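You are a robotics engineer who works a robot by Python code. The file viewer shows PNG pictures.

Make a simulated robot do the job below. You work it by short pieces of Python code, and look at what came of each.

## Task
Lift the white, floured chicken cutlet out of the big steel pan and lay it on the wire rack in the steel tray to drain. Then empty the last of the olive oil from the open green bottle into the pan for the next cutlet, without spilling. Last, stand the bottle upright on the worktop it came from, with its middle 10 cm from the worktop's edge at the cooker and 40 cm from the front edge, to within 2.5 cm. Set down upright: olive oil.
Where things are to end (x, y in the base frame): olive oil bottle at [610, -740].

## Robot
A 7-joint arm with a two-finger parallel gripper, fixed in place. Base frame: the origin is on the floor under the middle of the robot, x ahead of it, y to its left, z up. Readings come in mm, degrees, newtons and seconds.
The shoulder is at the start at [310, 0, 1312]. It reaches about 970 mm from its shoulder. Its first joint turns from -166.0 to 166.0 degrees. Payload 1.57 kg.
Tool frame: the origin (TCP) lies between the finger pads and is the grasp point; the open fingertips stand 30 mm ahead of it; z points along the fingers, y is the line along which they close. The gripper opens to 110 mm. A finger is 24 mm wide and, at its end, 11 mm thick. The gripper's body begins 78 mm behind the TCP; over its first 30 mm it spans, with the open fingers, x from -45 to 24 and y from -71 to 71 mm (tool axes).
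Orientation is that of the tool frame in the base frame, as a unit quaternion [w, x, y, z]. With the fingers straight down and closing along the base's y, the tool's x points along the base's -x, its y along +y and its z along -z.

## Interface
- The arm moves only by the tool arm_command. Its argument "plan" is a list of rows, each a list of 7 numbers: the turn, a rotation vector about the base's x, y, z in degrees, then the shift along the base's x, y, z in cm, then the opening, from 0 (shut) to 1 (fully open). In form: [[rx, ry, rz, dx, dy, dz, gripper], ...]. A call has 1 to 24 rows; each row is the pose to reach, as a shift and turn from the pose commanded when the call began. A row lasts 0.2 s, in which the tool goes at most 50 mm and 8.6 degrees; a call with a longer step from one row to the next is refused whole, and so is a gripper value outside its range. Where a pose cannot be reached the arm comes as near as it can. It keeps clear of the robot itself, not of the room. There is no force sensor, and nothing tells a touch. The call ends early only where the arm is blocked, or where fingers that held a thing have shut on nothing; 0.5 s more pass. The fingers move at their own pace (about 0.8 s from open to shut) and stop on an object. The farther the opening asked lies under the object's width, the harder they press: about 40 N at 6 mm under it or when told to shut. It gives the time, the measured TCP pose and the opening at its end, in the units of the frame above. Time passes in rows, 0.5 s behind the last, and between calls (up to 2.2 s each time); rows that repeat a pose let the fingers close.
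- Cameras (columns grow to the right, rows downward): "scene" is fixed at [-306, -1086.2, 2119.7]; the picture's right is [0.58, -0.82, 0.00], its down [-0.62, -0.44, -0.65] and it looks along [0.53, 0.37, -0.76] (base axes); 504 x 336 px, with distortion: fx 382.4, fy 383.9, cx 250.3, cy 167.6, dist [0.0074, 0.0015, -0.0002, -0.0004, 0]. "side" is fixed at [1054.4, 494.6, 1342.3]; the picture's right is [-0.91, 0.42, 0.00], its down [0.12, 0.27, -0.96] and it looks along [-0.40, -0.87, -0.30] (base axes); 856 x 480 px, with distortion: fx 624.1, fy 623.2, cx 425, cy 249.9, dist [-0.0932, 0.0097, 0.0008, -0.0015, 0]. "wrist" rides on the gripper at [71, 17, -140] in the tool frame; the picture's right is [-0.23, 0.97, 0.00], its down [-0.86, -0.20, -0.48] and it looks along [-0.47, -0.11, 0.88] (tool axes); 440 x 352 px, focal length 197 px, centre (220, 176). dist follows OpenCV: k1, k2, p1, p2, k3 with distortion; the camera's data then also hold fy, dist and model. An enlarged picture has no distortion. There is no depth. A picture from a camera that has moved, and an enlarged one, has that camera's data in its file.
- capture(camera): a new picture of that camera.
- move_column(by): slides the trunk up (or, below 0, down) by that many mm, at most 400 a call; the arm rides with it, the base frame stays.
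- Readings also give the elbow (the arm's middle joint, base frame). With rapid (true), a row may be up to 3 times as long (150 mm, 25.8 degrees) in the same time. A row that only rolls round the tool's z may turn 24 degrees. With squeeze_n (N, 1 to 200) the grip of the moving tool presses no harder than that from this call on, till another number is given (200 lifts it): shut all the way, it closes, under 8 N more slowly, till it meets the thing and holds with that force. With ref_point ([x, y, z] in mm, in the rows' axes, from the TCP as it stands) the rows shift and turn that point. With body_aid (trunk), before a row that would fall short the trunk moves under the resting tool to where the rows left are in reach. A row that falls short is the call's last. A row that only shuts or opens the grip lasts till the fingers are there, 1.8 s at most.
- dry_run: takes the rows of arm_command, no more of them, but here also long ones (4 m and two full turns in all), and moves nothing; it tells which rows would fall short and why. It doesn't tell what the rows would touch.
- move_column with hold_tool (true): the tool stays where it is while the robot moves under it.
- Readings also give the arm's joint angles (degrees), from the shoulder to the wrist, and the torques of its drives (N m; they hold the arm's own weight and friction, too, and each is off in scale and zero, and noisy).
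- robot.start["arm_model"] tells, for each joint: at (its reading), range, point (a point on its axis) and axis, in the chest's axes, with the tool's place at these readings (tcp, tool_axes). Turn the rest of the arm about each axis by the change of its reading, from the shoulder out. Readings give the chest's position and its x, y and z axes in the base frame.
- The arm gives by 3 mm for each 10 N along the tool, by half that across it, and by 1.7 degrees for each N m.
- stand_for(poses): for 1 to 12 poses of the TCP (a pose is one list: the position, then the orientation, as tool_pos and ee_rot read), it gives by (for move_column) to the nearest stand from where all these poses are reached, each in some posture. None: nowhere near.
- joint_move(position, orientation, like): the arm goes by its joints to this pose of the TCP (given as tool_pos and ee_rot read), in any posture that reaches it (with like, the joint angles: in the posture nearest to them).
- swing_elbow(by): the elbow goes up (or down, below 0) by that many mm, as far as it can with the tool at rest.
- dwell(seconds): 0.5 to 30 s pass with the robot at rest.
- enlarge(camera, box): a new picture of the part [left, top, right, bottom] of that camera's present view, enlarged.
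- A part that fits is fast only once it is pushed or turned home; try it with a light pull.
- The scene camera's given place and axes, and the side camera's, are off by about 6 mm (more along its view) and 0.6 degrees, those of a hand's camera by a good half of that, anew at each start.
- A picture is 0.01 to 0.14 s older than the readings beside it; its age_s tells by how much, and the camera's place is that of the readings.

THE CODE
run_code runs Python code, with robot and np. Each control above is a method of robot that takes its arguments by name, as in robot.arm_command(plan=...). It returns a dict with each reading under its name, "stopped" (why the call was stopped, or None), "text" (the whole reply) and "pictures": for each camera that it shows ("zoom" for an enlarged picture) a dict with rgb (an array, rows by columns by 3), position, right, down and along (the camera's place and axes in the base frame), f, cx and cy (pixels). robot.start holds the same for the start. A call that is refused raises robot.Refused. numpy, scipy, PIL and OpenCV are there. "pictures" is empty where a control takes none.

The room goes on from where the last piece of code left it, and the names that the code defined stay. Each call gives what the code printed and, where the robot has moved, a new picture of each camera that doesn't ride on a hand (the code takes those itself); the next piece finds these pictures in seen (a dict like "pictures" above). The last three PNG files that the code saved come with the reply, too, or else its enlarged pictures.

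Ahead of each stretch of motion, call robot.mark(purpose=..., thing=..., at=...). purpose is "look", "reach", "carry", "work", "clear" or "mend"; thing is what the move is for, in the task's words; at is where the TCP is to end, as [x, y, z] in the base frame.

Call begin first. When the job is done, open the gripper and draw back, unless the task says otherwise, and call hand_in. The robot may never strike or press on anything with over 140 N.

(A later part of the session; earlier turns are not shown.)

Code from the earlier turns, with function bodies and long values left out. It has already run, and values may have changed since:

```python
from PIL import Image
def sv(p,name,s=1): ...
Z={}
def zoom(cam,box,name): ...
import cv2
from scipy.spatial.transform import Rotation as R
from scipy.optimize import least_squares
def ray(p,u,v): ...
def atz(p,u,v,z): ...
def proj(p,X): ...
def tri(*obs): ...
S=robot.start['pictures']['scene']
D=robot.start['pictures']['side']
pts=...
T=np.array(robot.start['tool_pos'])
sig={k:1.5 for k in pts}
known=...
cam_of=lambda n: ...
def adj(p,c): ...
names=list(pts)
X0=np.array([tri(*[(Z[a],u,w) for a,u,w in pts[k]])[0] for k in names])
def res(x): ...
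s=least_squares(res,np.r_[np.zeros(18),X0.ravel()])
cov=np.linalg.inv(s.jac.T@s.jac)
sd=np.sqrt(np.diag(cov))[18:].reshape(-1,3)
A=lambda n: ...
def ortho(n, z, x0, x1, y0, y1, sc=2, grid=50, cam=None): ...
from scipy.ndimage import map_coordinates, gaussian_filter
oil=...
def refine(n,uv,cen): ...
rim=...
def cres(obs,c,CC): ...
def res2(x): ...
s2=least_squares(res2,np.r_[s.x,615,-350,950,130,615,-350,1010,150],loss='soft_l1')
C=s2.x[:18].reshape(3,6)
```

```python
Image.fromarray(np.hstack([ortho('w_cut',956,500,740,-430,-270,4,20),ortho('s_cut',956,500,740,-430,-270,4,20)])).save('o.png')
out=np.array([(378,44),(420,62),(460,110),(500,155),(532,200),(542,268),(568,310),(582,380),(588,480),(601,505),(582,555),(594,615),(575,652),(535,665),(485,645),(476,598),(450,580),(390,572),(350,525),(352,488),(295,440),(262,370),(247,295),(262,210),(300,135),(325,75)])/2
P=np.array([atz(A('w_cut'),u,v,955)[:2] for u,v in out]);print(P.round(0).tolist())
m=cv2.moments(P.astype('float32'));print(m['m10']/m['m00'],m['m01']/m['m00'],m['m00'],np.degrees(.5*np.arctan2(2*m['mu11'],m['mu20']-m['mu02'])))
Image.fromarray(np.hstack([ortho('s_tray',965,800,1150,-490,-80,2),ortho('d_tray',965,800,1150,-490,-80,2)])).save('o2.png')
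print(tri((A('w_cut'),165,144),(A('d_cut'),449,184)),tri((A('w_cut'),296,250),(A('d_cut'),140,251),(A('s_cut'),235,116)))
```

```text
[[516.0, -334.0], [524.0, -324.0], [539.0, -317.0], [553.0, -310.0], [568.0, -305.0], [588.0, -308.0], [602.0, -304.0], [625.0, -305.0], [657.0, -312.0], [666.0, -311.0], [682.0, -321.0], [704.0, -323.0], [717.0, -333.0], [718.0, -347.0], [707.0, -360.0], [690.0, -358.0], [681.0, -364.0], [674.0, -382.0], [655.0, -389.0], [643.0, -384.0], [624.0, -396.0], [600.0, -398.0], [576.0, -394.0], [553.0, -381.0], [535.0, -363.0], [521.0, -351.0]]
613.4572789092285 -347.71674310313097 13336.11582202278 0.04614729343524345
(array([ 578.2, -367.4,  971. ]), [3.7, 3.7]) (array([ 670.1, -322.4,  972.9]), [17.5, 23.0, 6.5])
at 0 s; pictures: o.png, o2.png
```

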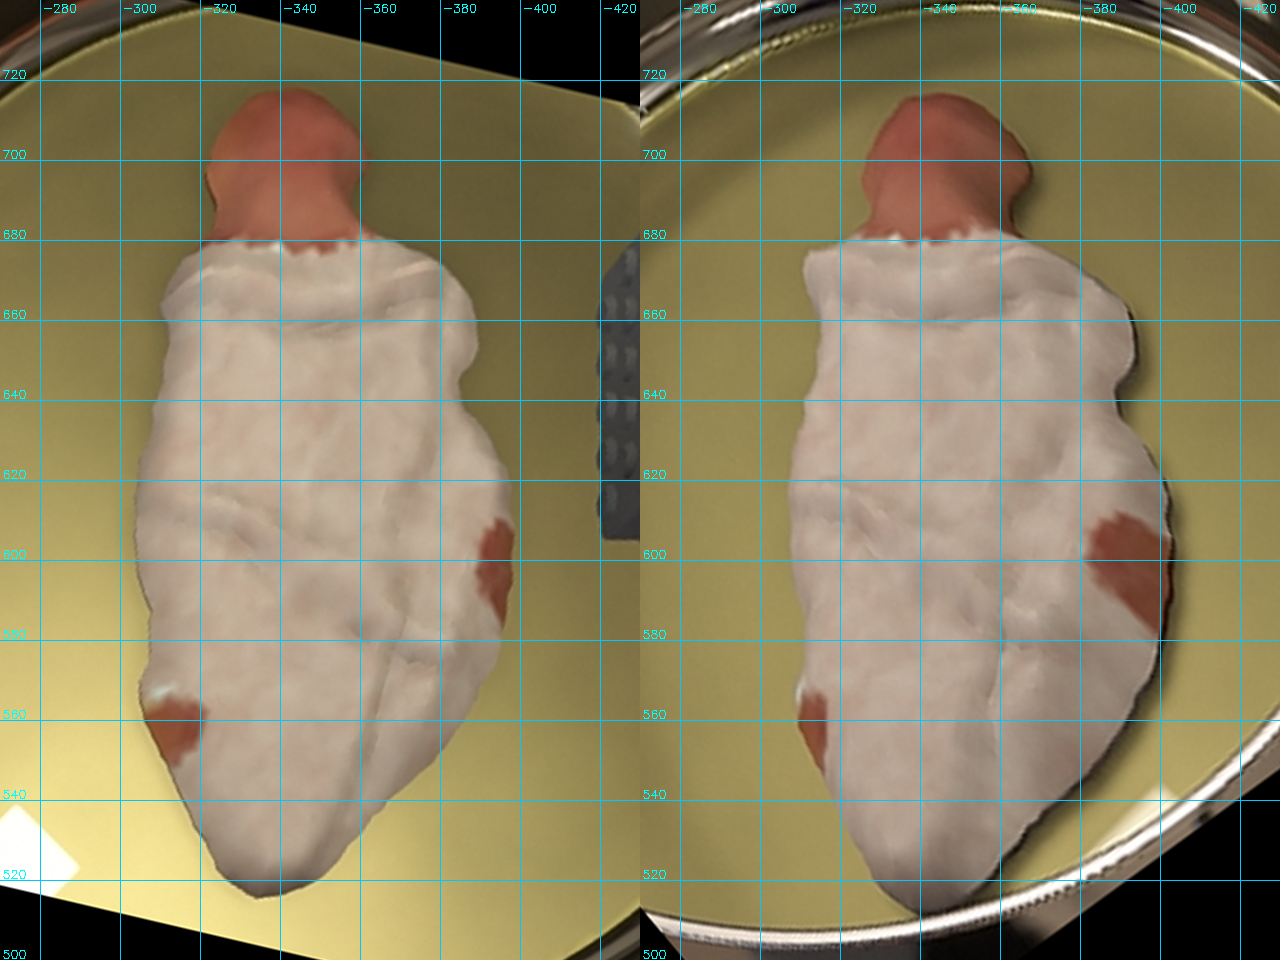

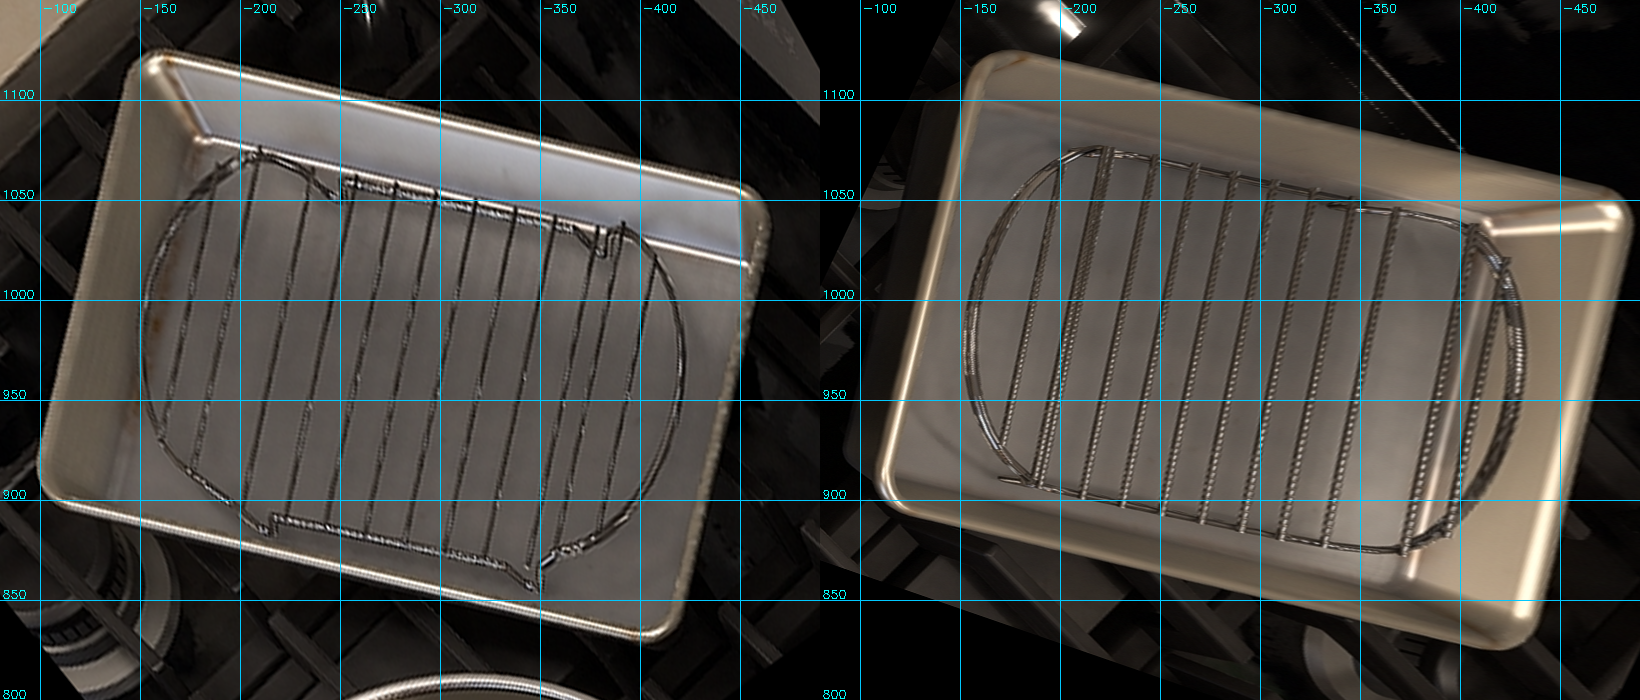

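```python
zoom('scene',[195,110,395,242],'s_top')
zoom('side',[0,0,560,314],'d_back')
zoom('scene',[230,0,420,150],'s_back')
Image.fromarray(np.hstack([ortho('s_top',928,150,850,-1050,-350,1),ortho('w0',928,150,850,-1050,-350,1)])).save('o.png')
sv(Z['d_back'],'d_back.png',1.5);sv(Z['s_back'],'s_back.png',2)
```

```text
s_top (332, 504, 3) {'position': array([ -306. , -1086.2,  2119.7]), 'right': array([ 0.5784, -0.8158,  0.    ]), 'down': array([-0.622 , -0.441 , -0.6471]), 'along': array([ 0.5279,  0.3742, -0.7624]), 'f': 964.1, 'cx': 139.4, 'cy': 144.6, 'age_s': 0.106}
d_back (479, 856, 3) {'position': array([1054.4,  494.6, 1342.3]), 'right': array([-0.908,  0.419,  0.   ]), 'down': array([ 0.1239,  0.2685, -0.9553]), 'along': array([-0.4003, -0.8674, -0.2957]), 'f': 897.1, 'cx': 652.8, 'cy': 382.9, 'age_s': 0.114}
s_back (332, 504, 3) {'position': array([ -306. , -1086.2,  2119.7]), 'right': array([ 0.5784, -0.8158,  0.    ]), 'down': array([-0.622 , -0.441 , -0.6471]), 'along': array([ 0.5279,  0.3742, -0.7624]), 'f': 850.5, 'cx': 85.9, 'cy': 370.6, 'age_s': 0.106}
at 0 s; pictures: o.png, d_back.png, s_back.png
```

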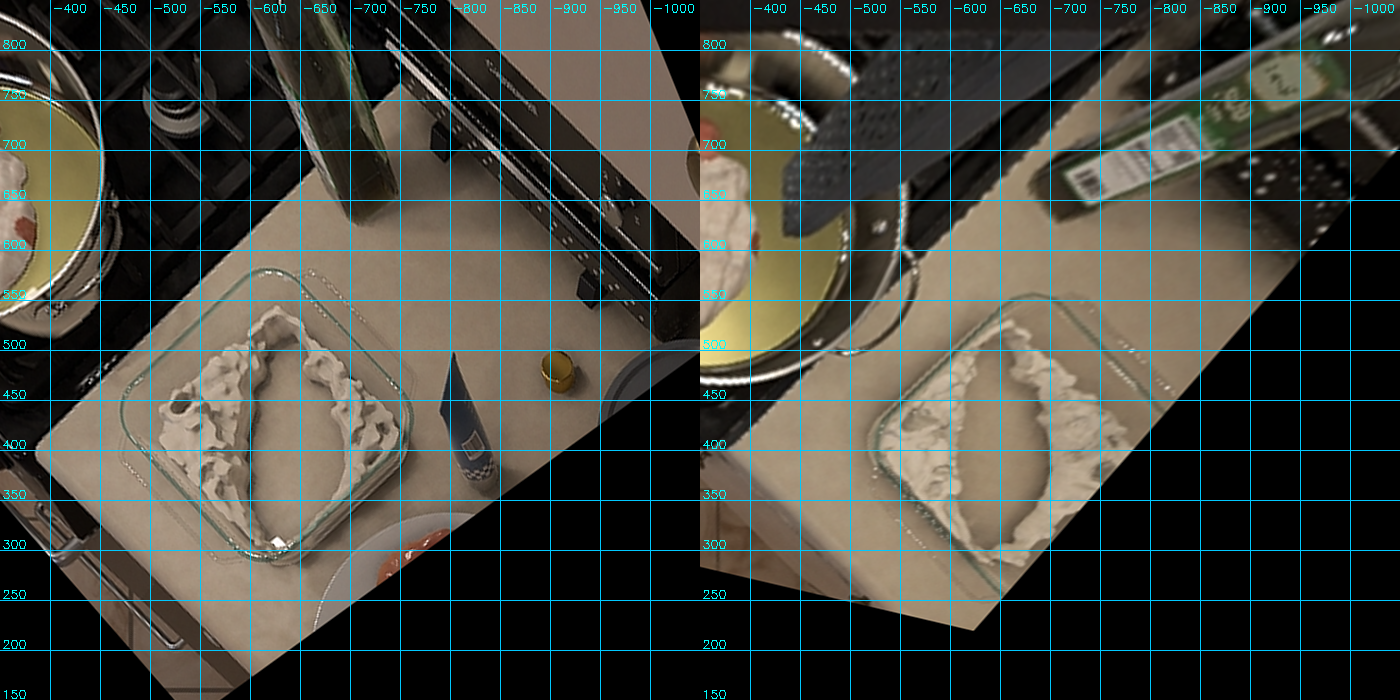

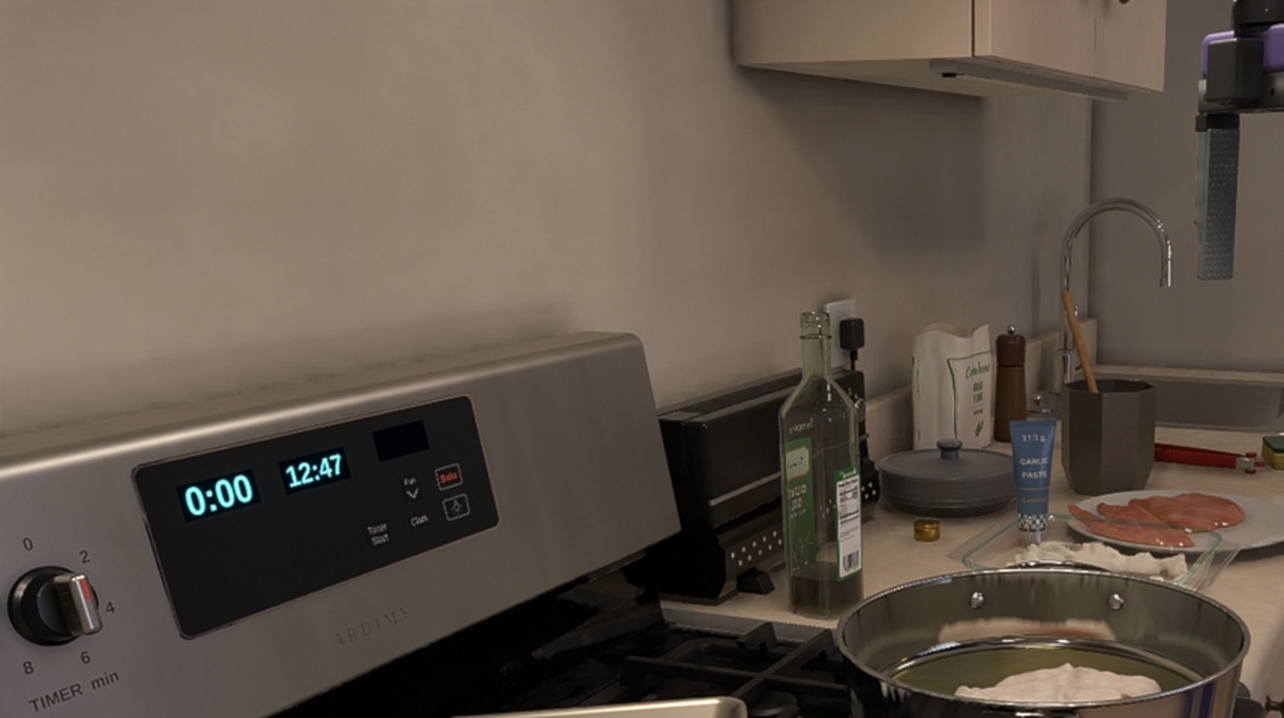

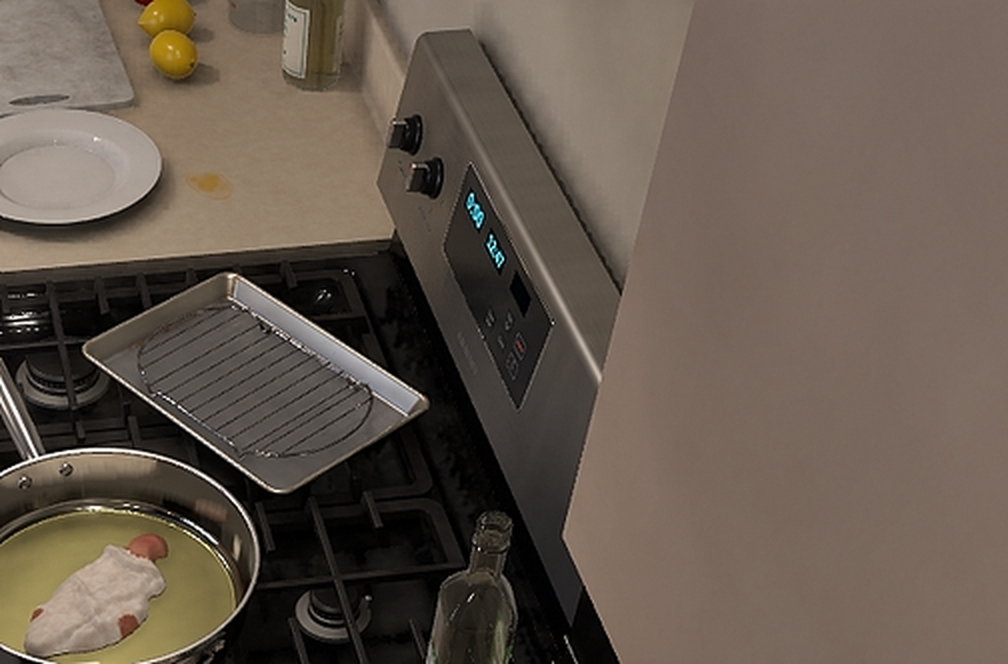

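```python
zoom('side',[315,195,395,275],'d_bb')
zoom('side',[315,120,395,200],'d_bt')
zoom('scene',[290,112,345,180],'s_bb')
zoom('wrist',[30,175,105,235],'w_bb')
Image.fromarray(np.vstack([Z['d_bt']['rgb'],Z['d_bb']['rgb']]).astype('uint8')).save('db.png')
sv(Z['s_bb'],'s_bb.png',3);sv(Z['w_bb'],'w_bb.png',2)
```

```text
d_bb (479, 856, 3) {'position': array([1054.4,  494.6, 1342.3]), 'right': array([-0.908,  0.419,  0.   ]), 'down': array([ 0.1239,  0.2685, -0.9553]), 'along': array([-0.4003, -0.8674, -0.2957]), 'f': 3724.5, 'cx': 846.5, 'cy': 329.0, 'age_s': 0.114}
d_bt (479, 856, 3) {'position': array([1054.4,  494.6, 1342.3]), 'right': array([-0.908,  0.419,  0.   ]), 'down': array([ 0.1239,  0.2685, -0.9553]), 'along': array([-0.4003, -0.8674, -0.2957]), 'f': 3691.3, 'cx': 843.8, 'cy': 774.8, 'age_s': 0.114}
s_bb (332, 504, 3) {'position': array([ -306. , -1086.2,  2119.7]), 'right': array([ 0.5784, -0.8158,  0.    ]), 'down': array([-0.622 , -0.441 , -0.6471]), 'along': array([ 0.5279,  0.3742, -0.7624]), 'f': 1871.7, 'cx': -76.8, 'cy': 271.0, 'age_s': 0.106}
w_bb (352, 440, 3) {'position': array([ 439.1, -221.2, 1438.1]), 'right': array([ 0.2283,  0.9736, -0.0021]), 'down': array([ 0.8555, -0.1996,  0.4777]), 'along': array([ 0.4647, -0.1109, -0.8786]), 'f': 1153.6, 'cx': 1114.7, 'cy': 5.9, 'age_s': 0.015}
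at 0 s; pictures: db.png, s_bb.png, w_bb.png
```

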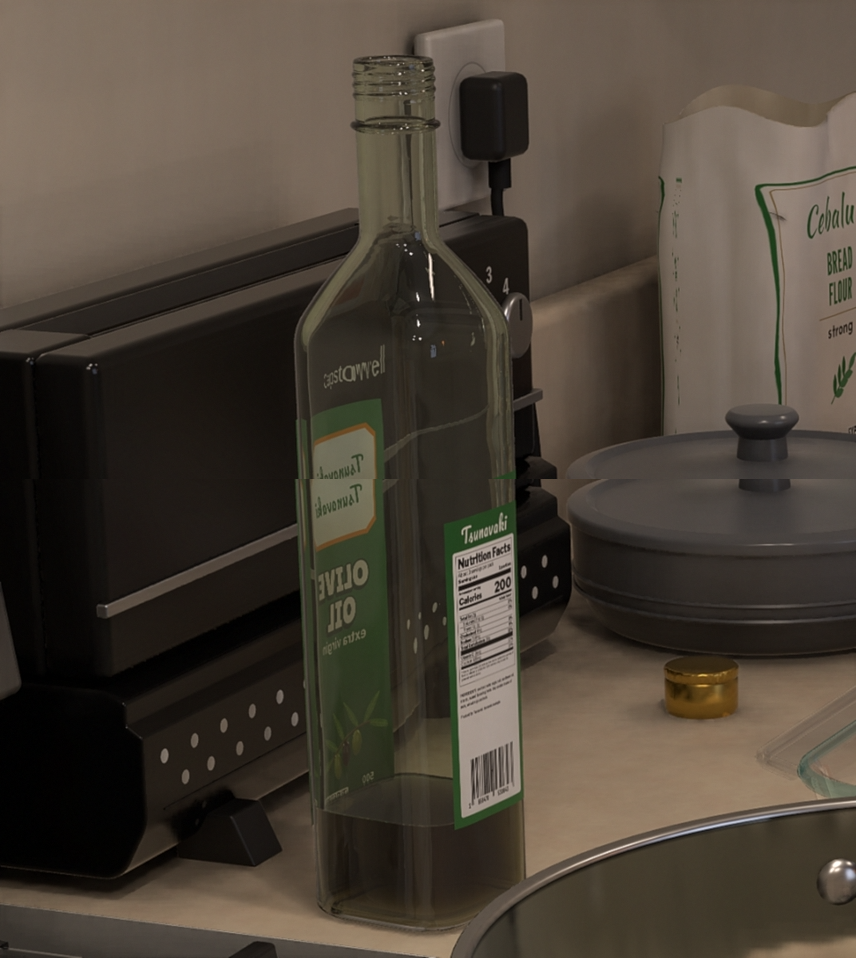

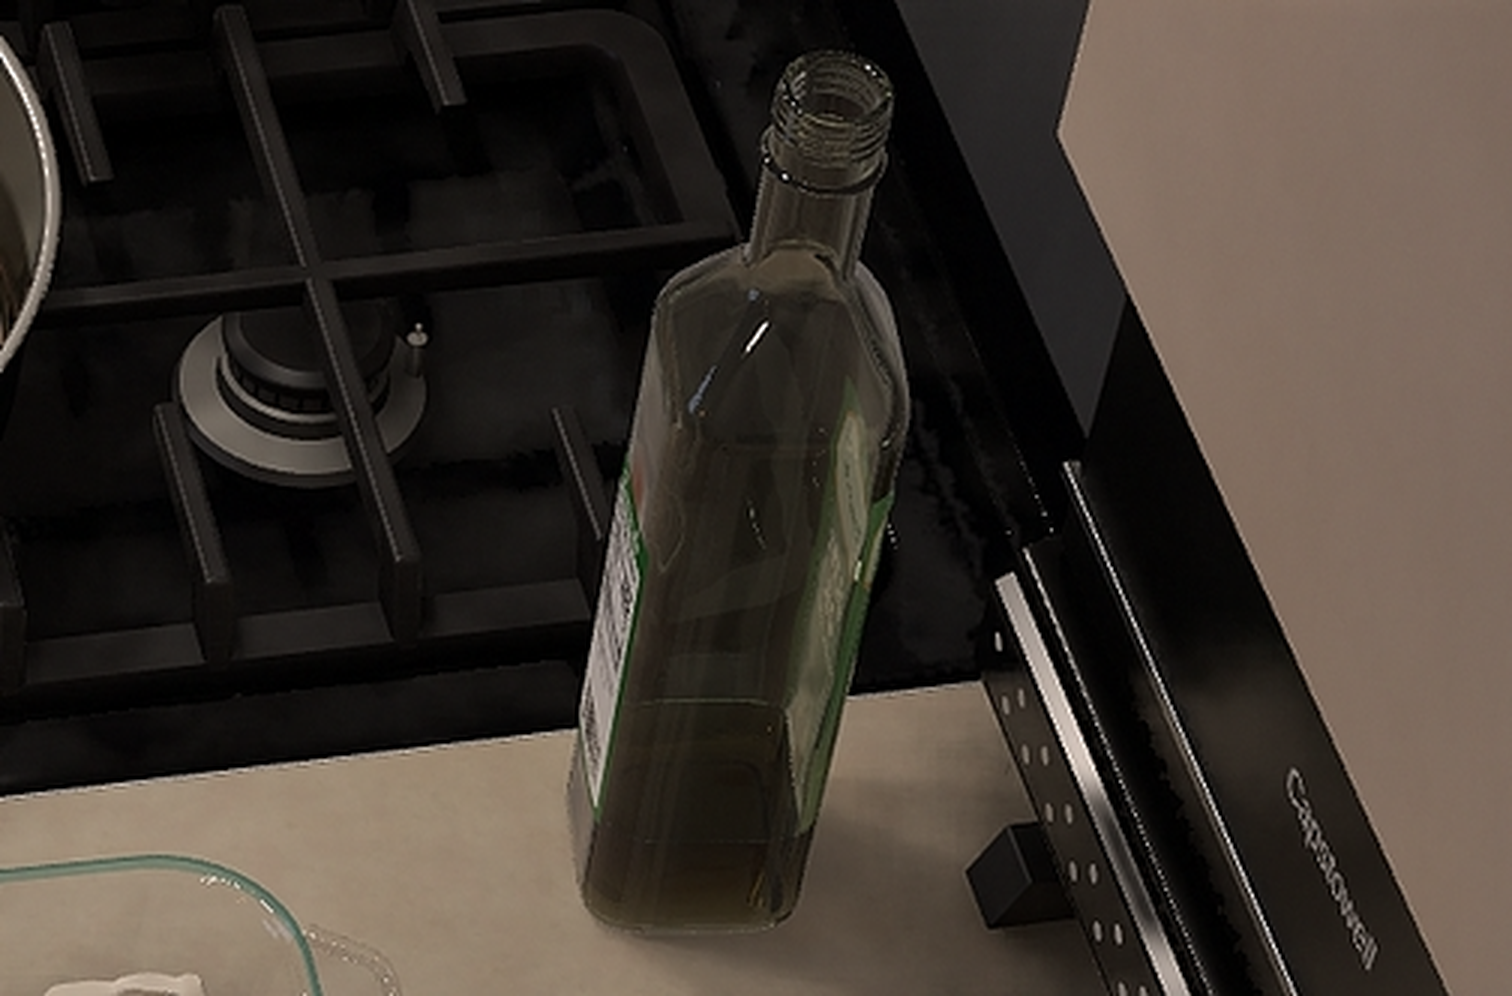

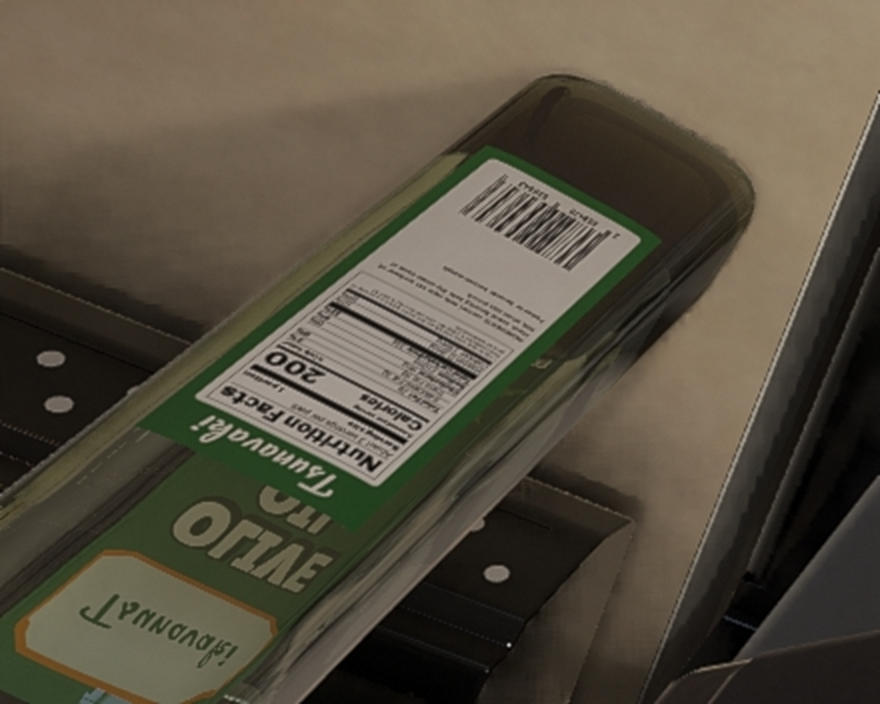

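```python
lab=[tri((A('d_bb'),455,829-479),(A('w_bb'),661/2,240/2)),tri((A('d_bb'),523,798-479),(A('w_bb'),485/2,145/2),(A('s_bb'),597/3,822/3)),
tri((A('d_bb'),444,523-479),(A('w_bb'),355/2,531/2)),tri((A('d_bb'),516,502-479),(A('w_bb'),137/2,425/2),(A('s_bb'),647/3,548/3))]
for l in lab:print(l)
for a,b in((0,1),(2,3)):
    d=lab[a][0]-lab[b][0];print(np.degrees(np.arctan2(d[1],d[0])),np.linalg.norm(d))
for z,(a,b) in ((lab[0][0][2],((661,240),(485,145))),(lab[2][0][2],((355,531),(137,425)))):
    d=atz(A('w_bb'),a[0]/2,a[1]/2,z)-atz(A('w_bb'),b[0]/2,b[1]/2,z);print('w',np.degrees(np.arctan2(d[1],d[0])),np.linalg.norm(d))
print('mouth',tri((A('d_bt'),393,60),(A('s_bb'),835/3,88/3)))
print('foot toaster',tri((A('d_bb'),254,867-479),(A('s_bb'),966/3,875/3)),tri((A('d_bb'),281,850-479),(A('s_bb'),990/3,928/3)))
print('cupboard corner',tri((A('d_back'),990/1.5,55/1.5),(A('s_bb'),1057/3,133/3)))
print('panel',tri((A('d_back'),470/1.5,396/1.5),(A('s_back'),554/2,322/2)),tri((A('d_back'),498/1.5,527/1.5),(A('s_back'),518/2,408/2)),tri((A('d_back'),132/1.5,468/1.5),(A('s_back'),471/2,162/2)),tri((A('d_back'),184/1.5,639/1.5),(A('s_back'),443/2,248/2)))
for z in (925,930):
  print(z,'base',atz(A('w_bb'),640/2,100/2,z),atz(A('s_bb'),690/3,934/3,z),atz(A('d_bb'),380,927-479,z))
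  print('edge',atz(A('s_bb'),0,798/3,z),atz(A('s_bb'),980/3,682/3,z),atz(A('w_bb'),878/2,92/2,z),atz(A('w_bb'),640/2,695/2,z),atz(A('d_bb'),0,905-479,z),atz(A('d_bb'),420,955-479,z))
print('handle end',tri((A('d_pan'),378,445),(A('s0'),200,53)))
print('dish',tri((A('s_top'),207,152),(A('w0'),150/2,312/2)))
M=robot.start['arm_model'];q0=np.array(M['at']);PT=np.array(M['point']);AX=np.array(M['axis']);AX/=np.linalg.norm(AX,axis=1)[:,None];RG=np.array(M['range'])
CH=np.array(robot.start['chest position'])
def fk(q,ch=CH,allp=False):
    Rm=np.eye(3);t=np.zeros(3);ps=[];ax=[]
    for i in range(7):
        ps.append(Rm@PT[i]+t+ch);ax.append(Rm@AX[i])
        Ri=cv2.Rodrigues(AX[i]*np.radians(q[i]-q0[i]))[0];t=Rm@(PT[i]-Ri@PT[i])+t;Rm=Rm@Ri
    p=Rm@np.array(M['tcp'])+t+ch;Ro=Rm@np.array(M['tool_axes']).T
    return (p,Ro,np.array(ps),np.array(ax)) if allp else (p,Ro)
print(fk(q0,allp=True)[2].round(0))
for e in (2,10,20,30,40,50):
    q=q0.copy();q[3]=e;ps=fk(q,allp=True)[2];print(e,np.linalg.norm(ps[5]-ps[1]).round(1))
```

```text
(array([ 663.2, -675.1,  964.4]), [0.0, 0.0])
(array([ 628.5, -701.1,  964.1]), [0.4, 0.6, 0.7])
(array([ 663.1, -674. , 1071.8]), [0.3, 0.3])
(array([ 628.7, -700. , 1071.2]), [0.5, 0.3, 0.3])
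36.84346970513839 43.36104242289388
37.08249696517168 43.12447101124834
w 37.42737579220102 43.46597236685299
w 37.02959866113886 43.034354763931255
mouth (array([ 662.5, -712.5, 1212.2]), [0.5, 0.5])
foot toaster (array([ 704.5, -780.9,  925.1]), [1.3, 1.3]) (array([ 690.3, -795.3,  925.8]), [0.8, 0.8])
cupboard corner (array([ 420.2, -847.5, 1450.9]), [0.4, 0.4])
panel (array([ 975.7, -609.6, 1175.2]), [0.1, 0.1]) (array([ 967.4, -595. , 1073.5]), [0.1, 0.1]) (array([1176.4, -411.1, 1175.5]), [3.0, 3.0]) (array([1165.5, -399. , 1073. ]), [2.2, 2.2])
925 base [ 641.44188656 -694.20879568  925.        ] [ 639.26116607 -728.94176616  925.        ] [ 684.37100421 -698.05347092  925.        ]
edge [ 568.04745794 -547.40874991  925.        ] [ 769.65281844 -749.90921078  925.        ] [ 653.28390972 -632.99113096  925.        ] [ 829.15003796 -808.70581673  925.        ] [ 799.01175015 -780.49181246  925.        ] [ 681.28887668 -663.64410776  925.        ]
930 base [ 639.46444449 -689.62976021  930.        ] [ 635.31260657 -730.43119553  930.        ] [ 688.75845653 -683.89580699  930.        ]
edge [ 564.39591429 -549.65531138  930.        ] [ 765.1604256 -751.3111898  930.       ] [ 651.19121156 -629.00791501  930.        ] [ 825.34566927 -803.01240422  930.        ] [ 802.03326689 -765.3519021   930.        ] [ 685.71305231 -649.89642872  930.        ]
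handle end (array([ 844.3,   40.3, 1081.4]), [11.4, 11.4])
dish (array([ 538.8, -619.7,  981.6]), [2.9, 2.9])
[[ 310.    0. 1412.]
 [ 310.    0. 1312.]
 [ 417.   24. 1346.]
 [ 668.   47. 1443.]
 [ 636.  -54. 1489.]
 [ 509. -238. 1542.]
 [ 509. -238. 1472.]]
2 721.2
10 723.9
20 722.3
30 715.2
40 702.8
50 684.9
at 0 s; pictures: none, as the robot has not moved
```

```python
from scipy.interpolate import PchipInterpolator
from scipy.spatial.transform import Slerp
def Rq(q): return R.from_quat([q[1],q[2],q[3],q[0]])
def qof(r): x=r.as_quat();return [float(x[3]),float(x[0]),float(x[1]),float(x[2])]
Rz=lambda a:R.from_euler('z',a,degrees=True)
cmd={'p':np.array(robot.start['tool_pos'],float),'R':Rq(robot.start['ee_rot'])}
RD=Rq([0,0,1,0])
def rows(poses):
    return [[*map(float,(r*cmd['R'].inv()).as_rotvec(degrees=True)),*map(float,(np.array(p)-cmd['p'])/10),float(g)] for p,r,g in poses]
def show(r):
    print({k:r[k] for k in('stopped','clock','tool_pos','ee_rot','finger_gap','joint angles','joint torques','elbow','chest position') if k in r})
def go(poses,**kw):
    global last
    r=robot.arm_command(plan=rows(poses),**kw);last=r;show(r)
    if r['stopped']: print(r['text']);cmd.update(p=np.array(r['tool_pos'],float),R=Rq(r['ee_rot']))
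    else: cmd.update(p=np.array(poses[-1][0],float),R=poses[-1][1])
    return r
def dry(poses):
    r=robot.dry_run(plan=rows(poses));print(r['text']);return r
def steps(poses):
    P=[cmd['p']]+[np.array(p[0]) for p in poses];Q=[cmd['R']]+[p[1] for p in poses]
    print('n',len(poses),'mm',[int(round(np.linalg.norm(b-a))) for a,b in zip(P,P[1:])],'deg',[round(float(np.degrees((b*a.inv()).magnitude())),1) for a,b in zip(Q,Q[1:])])
def bez(ctrl,s):
    c=[np.array(x,float) for x in ctrl]
    while len(c)>1:c=[a+(b-a)*s for a,b in zip(c,c[1:])]
    return c[0]
ss=lambda t:(lambda u:u*u*(3-2*u))(np.clip(t,0,1))
r=dry([([607,-351,1060],RD,1),([607,-351,979],RD,1),([607,-351,1100],RD,1),([961,-290,1080],Rz(77)*RD,1),([961,-290,999],Rz(77)*RD,1)])
print(r.keys())
r=dry([([607,-351,1060],RD,1),([607,-351,979],RD,1),([607,-351,1100],RD,1),([955,-285,1080],Rz(77)*RD,1),([955,-285,999],Rz(77)*RD,1)])
```

```text
every row is in reach
dict_keys(['stopped', 'text', 'every row is in reach', 'pictures'])
every row is in reach
at 0 s; pictures: scene, side
```

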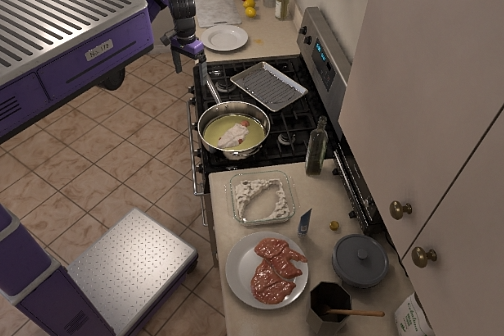

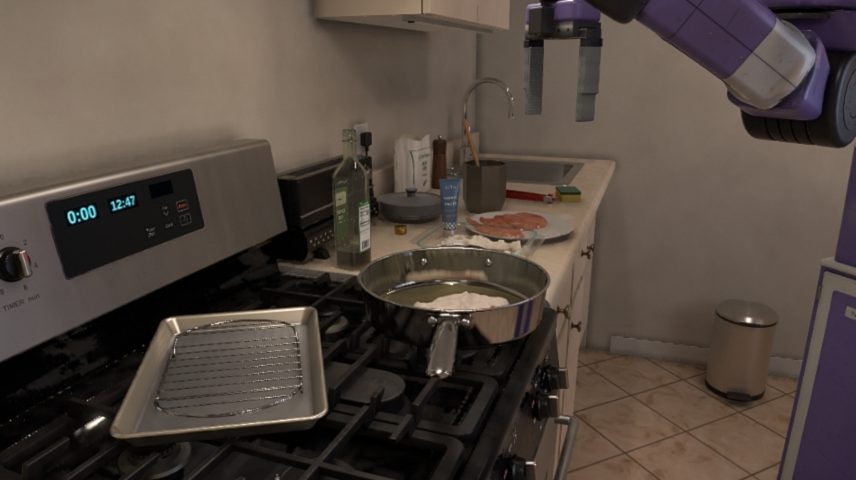

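```python
robot.mark(purpose='reach',thing='floured chicken cutlet',at=[607,-351,979])
n=12
ctrl=[cmd['p'],[580,-320,1230],[607,-351,1140],[607,-351,1025]]
ps=[(bez(ctrl,ss((i+1)/n)),RD,1) for i in range(n)]
steps(ps);go(ps)
w=robot.capture(camera='wrist')['pictures']['wrist'];Z['w1']=w;sv(w,'w1.png',2)
zoom('wrist',[120,50,320,230],'w1z')
Image.fromarray(np.hstack([ortho('w1z',955,500,740,-430,-270,4,20),ortho('w_cut',955,500,740,-430,-270,4,20)])).save('o.png')
zoom('side',[395,210,530,330],'d1z')
```

```text
n 12 mm [7, 20, 29, 35, 37, 38, 38, 36, 33, 27, 18, 7] deg [0.1, 0.0, 0.0, 0.0, 0.0, 0.0, 0.0, 0.0, 0.0, 0.0, 0.0, 0.0]
{'stopped': None, 'clock': 3.5, 'tool_pos': [606.1, -350.4, 1026.4], 'ee_rot': [-0.001, 0.0, 1.0, 0.001], 'finger_gap': 110.2, 'joint angles': [-2.5, 86.5, 93.9, 113.3, -85.3, -87.7, -111.0], 'joint torques': [0.06, 20.22, -9.39, 1.59, -0.09, -0.02, 0.1], 'elbow': [691.4, -19.8, 1288.5], 'chest position': [311.1, 0.1, 1311.4]}
w1z (352, 440, 3) {'position': array([ 535.7, -333.6, 1166.6]), 'right': array([ 2.265e-01,  9.740e-01, -5.000e-04]), 'down': array([ 0.8559, -0.1988,  0.4775]), 'along': array([ 0.4649, -0.1086, -0.8787]), 'f': 384.5, 'cx': 220.0, 'cy': 246.4, 'age_s': 0.016}
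d1z (479, 856, 3) {'position': array([1054.4,  494.6, 1342.3]), 'right': array([-0.908,  0.419,  0.   ]), 'down': array([ 0.1239,  0.2685, -0.9553]), 'along': array([-0.4003, -0.8674, -0.2957]), 'f': 2478.3, 'cx': 277.9, 'cy': 159.1, 'age_s': 0.081}
at 4 s; pictures: scene, side, w1z.png, o.png, d1z.png
```

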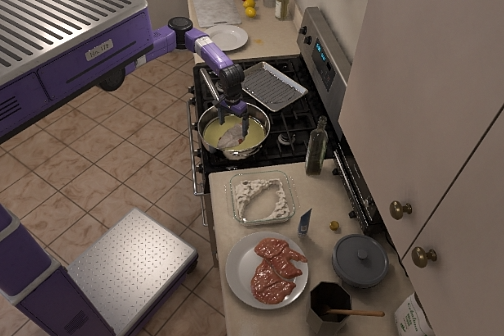

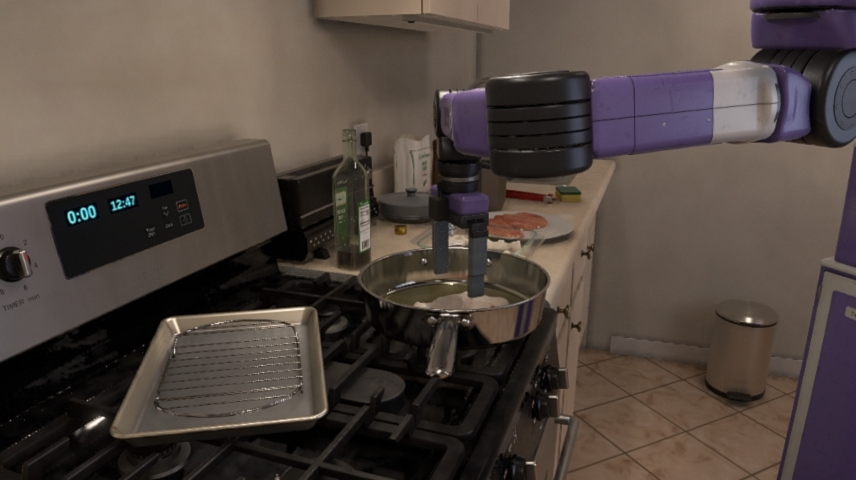

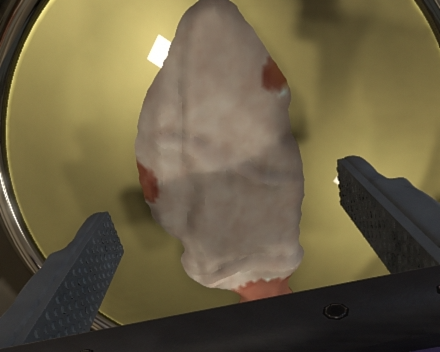

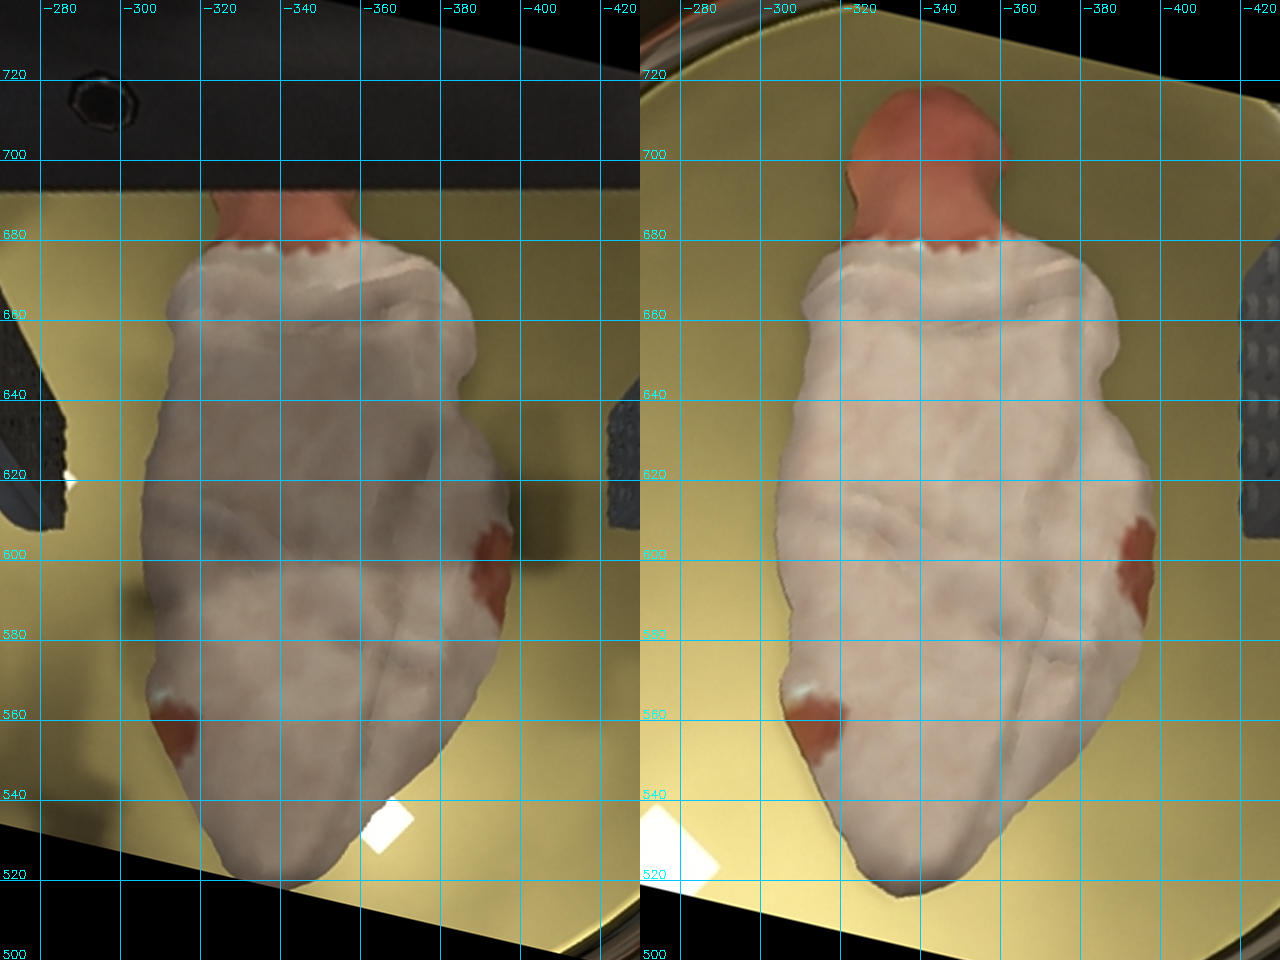

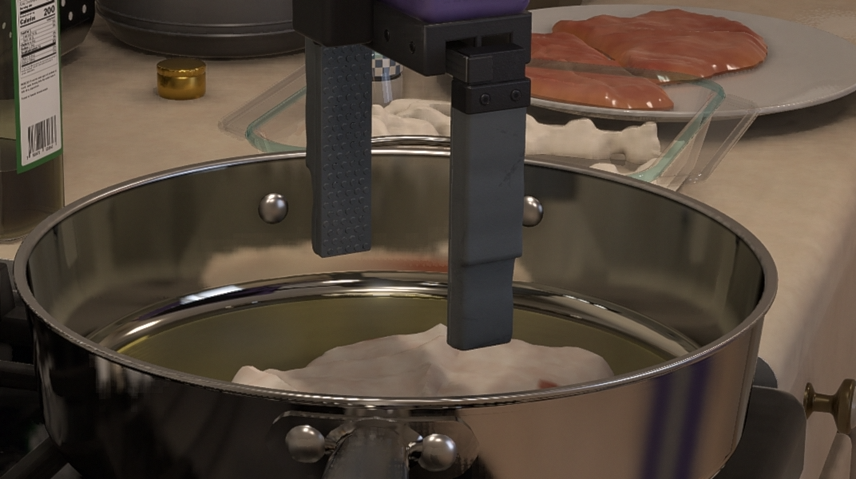

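```python
T1=np.array(last['tool_pos'])
print(proj(A('d1z'),[T1+[-12,-55,-30],T1+[12,-55,-30],T1+[12,66,-30],T1+[-12,66,-30]]).round(0))
ps=[([607.5,-352,1025+(978.5-1025)*ss((i+1)/5)],RD,1) for i in range(5)]
ps+=[(ps[-1][0],RD,0)]
go(ps,squeeze_n=14)
zoom('wrist',[110,60,330,240],'w2z');sv(Z['w2z'],'w2z.png',2)
zoom('scene',[200,100,275,155],'s2z');sv(Z['s2z'],'s2z.png',2)
zoom('side',[395,240,530,330],'d2z')
```

```text
[[375. 249.]
 [324. 257.]
 [462. 352.]
 [517. 342.]]
{'stopped': None, 'clock': 10.3, 'tool_pos': [608.0, -352.4, 979.6], 'ee_rot': [-0.001, 0.0, 1.0, 0.002], 'finger_gap': 55.8, 'joint angles': [-2.0, 83.0, 98.3, 111.5, -80.4, -84.9, -110.4], 'joint torques': [0.32, 19.63, -9.0, 1.93, -0.15, 0.1, 0.17], 'elbow': [687.4, -23.5, 1259.4], 'chest position': [311.1, 0.1, 1311.0]}
w2z (352, 440, 3) {'position': array([ 536.5, -336. , 1118.8]), 'right': array([2.261e-01, 9.741e-01, 8.000e-04]), 'down': array([ 0.8567, -0.1993,  0.4758]), 'along': array([ 0.4636, -0.1068, -0.8796]), 'f': 384.5, 'cx': 220.0, 'cy': 226.8, 'age_s': 0.019}
s2z (332, 504, 3) {'position': array([ -306. , -1086.2,  2119.7]), 'right': array([ 0.5784, -0.8158,  0.    ]), 'down': array([-0.622 , -0.441 , -0.6471]), 'along': array([ 0.5279,  0.3742, -0.7624]), 'f': 2317.4, 'cx': 329.4, 'cy': 407.6, 'age_s': 0.084}
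d2z (479, 856, 3) {'position': array([1054.4,  494.6, 1342.3]), 'right': array([-0.908,  0.419,  0.   ]), 'down': array([ 0.1239,  0.2685, -0.9553]), 'along': array([-0.4003, -0.8674, -0.2957]), 'f': 3302.0, 'cx': 228.2, 'cy': 52.8, 'age_s': 0.098}
at 11 s; pictures: scene, side, w2z.png, s2z.png, d2z.png
```

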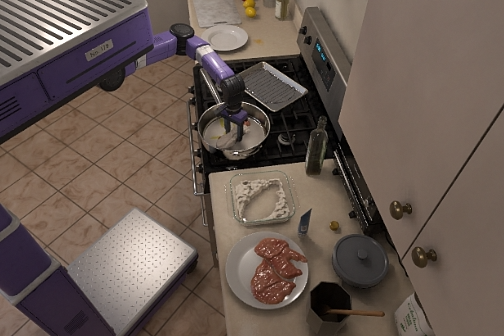

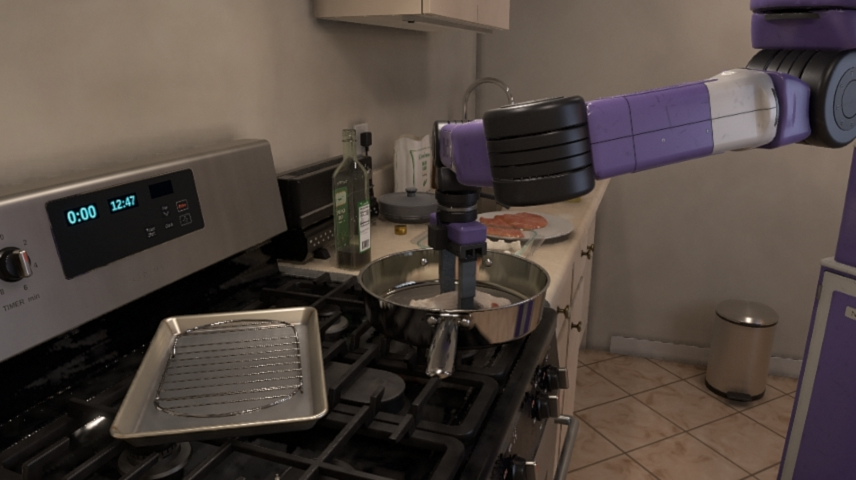

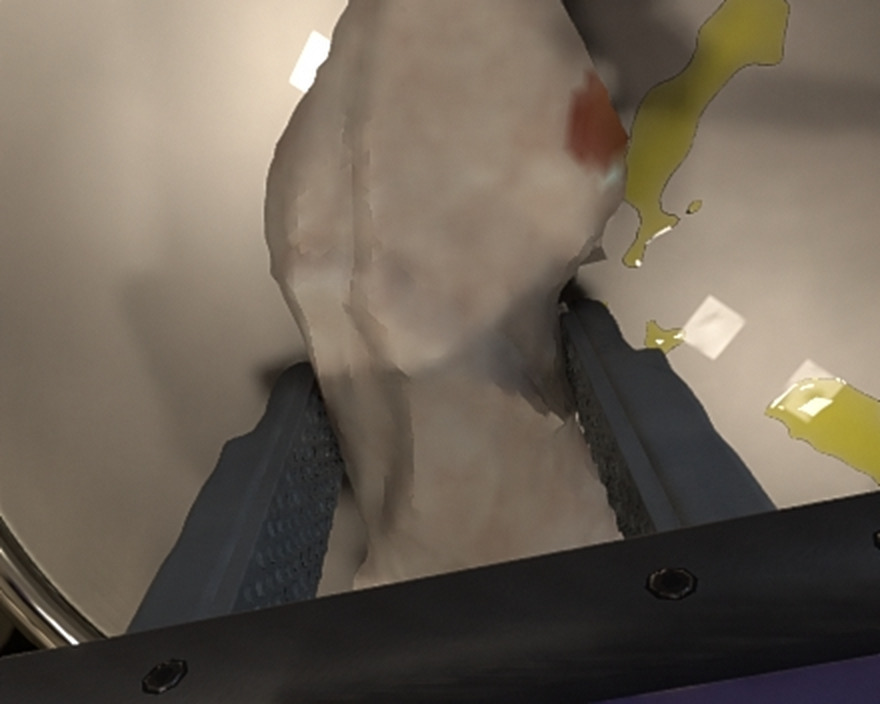

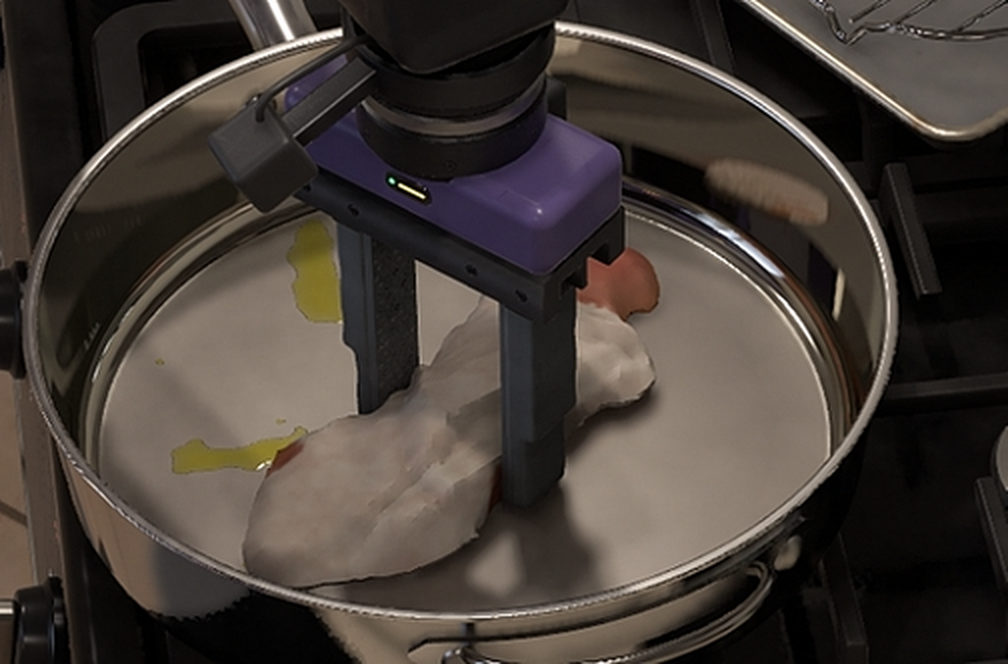

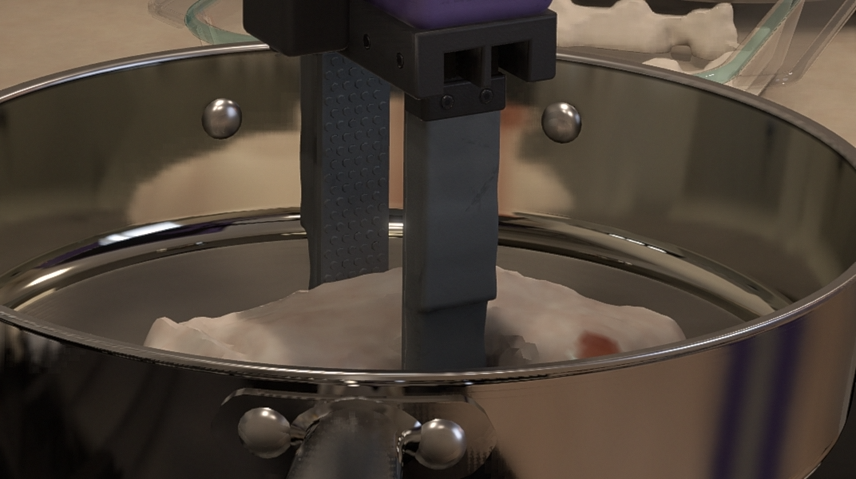

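```python
robot.mark(purpose='carry',thing='floured chicken cutlet',at=[961,-290,1002])
n=9
ps=[([607.5,-352,978.5+(1115-978.5)*ss((i+1)/n)],RD,0) for i in range(n)]
go(ps)
w=robot.capture(camera='wrist')['pictures']['wrist'];Z['w3']=w;sv(w,'w3.png',2)
zoom('scene',[190,80,285,160],'s3z');sv(Z['s3z'],'s3z.png',2)
zoom('side',[370,180,550,330],'d3z')
```

```text
{'stopped': None, 'clock': 13.4, 'tool_pos': [608.4, -351.1, 1116.3], 'ee_rot': [-0.001, -0.001, 1.0, 0.0], 'finger_gap': 42.5, 'joint angles': [-2.5, 93.0, 84.7, 112.9, -94.9, -93.6, -110.8], 'joint torques': [0.08, 21.42, -10.61, -0.38, -0.21, -0.03, 0.15], 'elbow': [691.6, -20.8, 1335.6], 'chest position': [311.2, 0.1, 1311.0]}
s3z (332, 504, 3) {'position': array([ -306. , -1086.2,  2119.7]), 'right': array([ 0.5784, -0.8158,  0.    ]), 'down': array([-0.622 , -0.441 , -0.6471]), 'along': array([ 0.5279,  0.3742, -0.7624]), 'f': 1592.3, 'cx': 305.2, 'cy': 363.2, 'age_s': 0.104}
d3z (479, 856, 3) {'position': array([1054.4,  494.6, 1342.3]), 'right': array([-0.908,  0.419,  0.   ]), 'down': array([ 0.1239,  0.2685, -0.9553]), 'along': array([-0.4003, -0.8674, -0.2957]), 'f': 1978.8, 'cx': 315.8, 'cy': 223.3, 'age_s': 0.111}
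at 14 s; pictures: scene, side, w3.png, s3z.png, d3z.png
```

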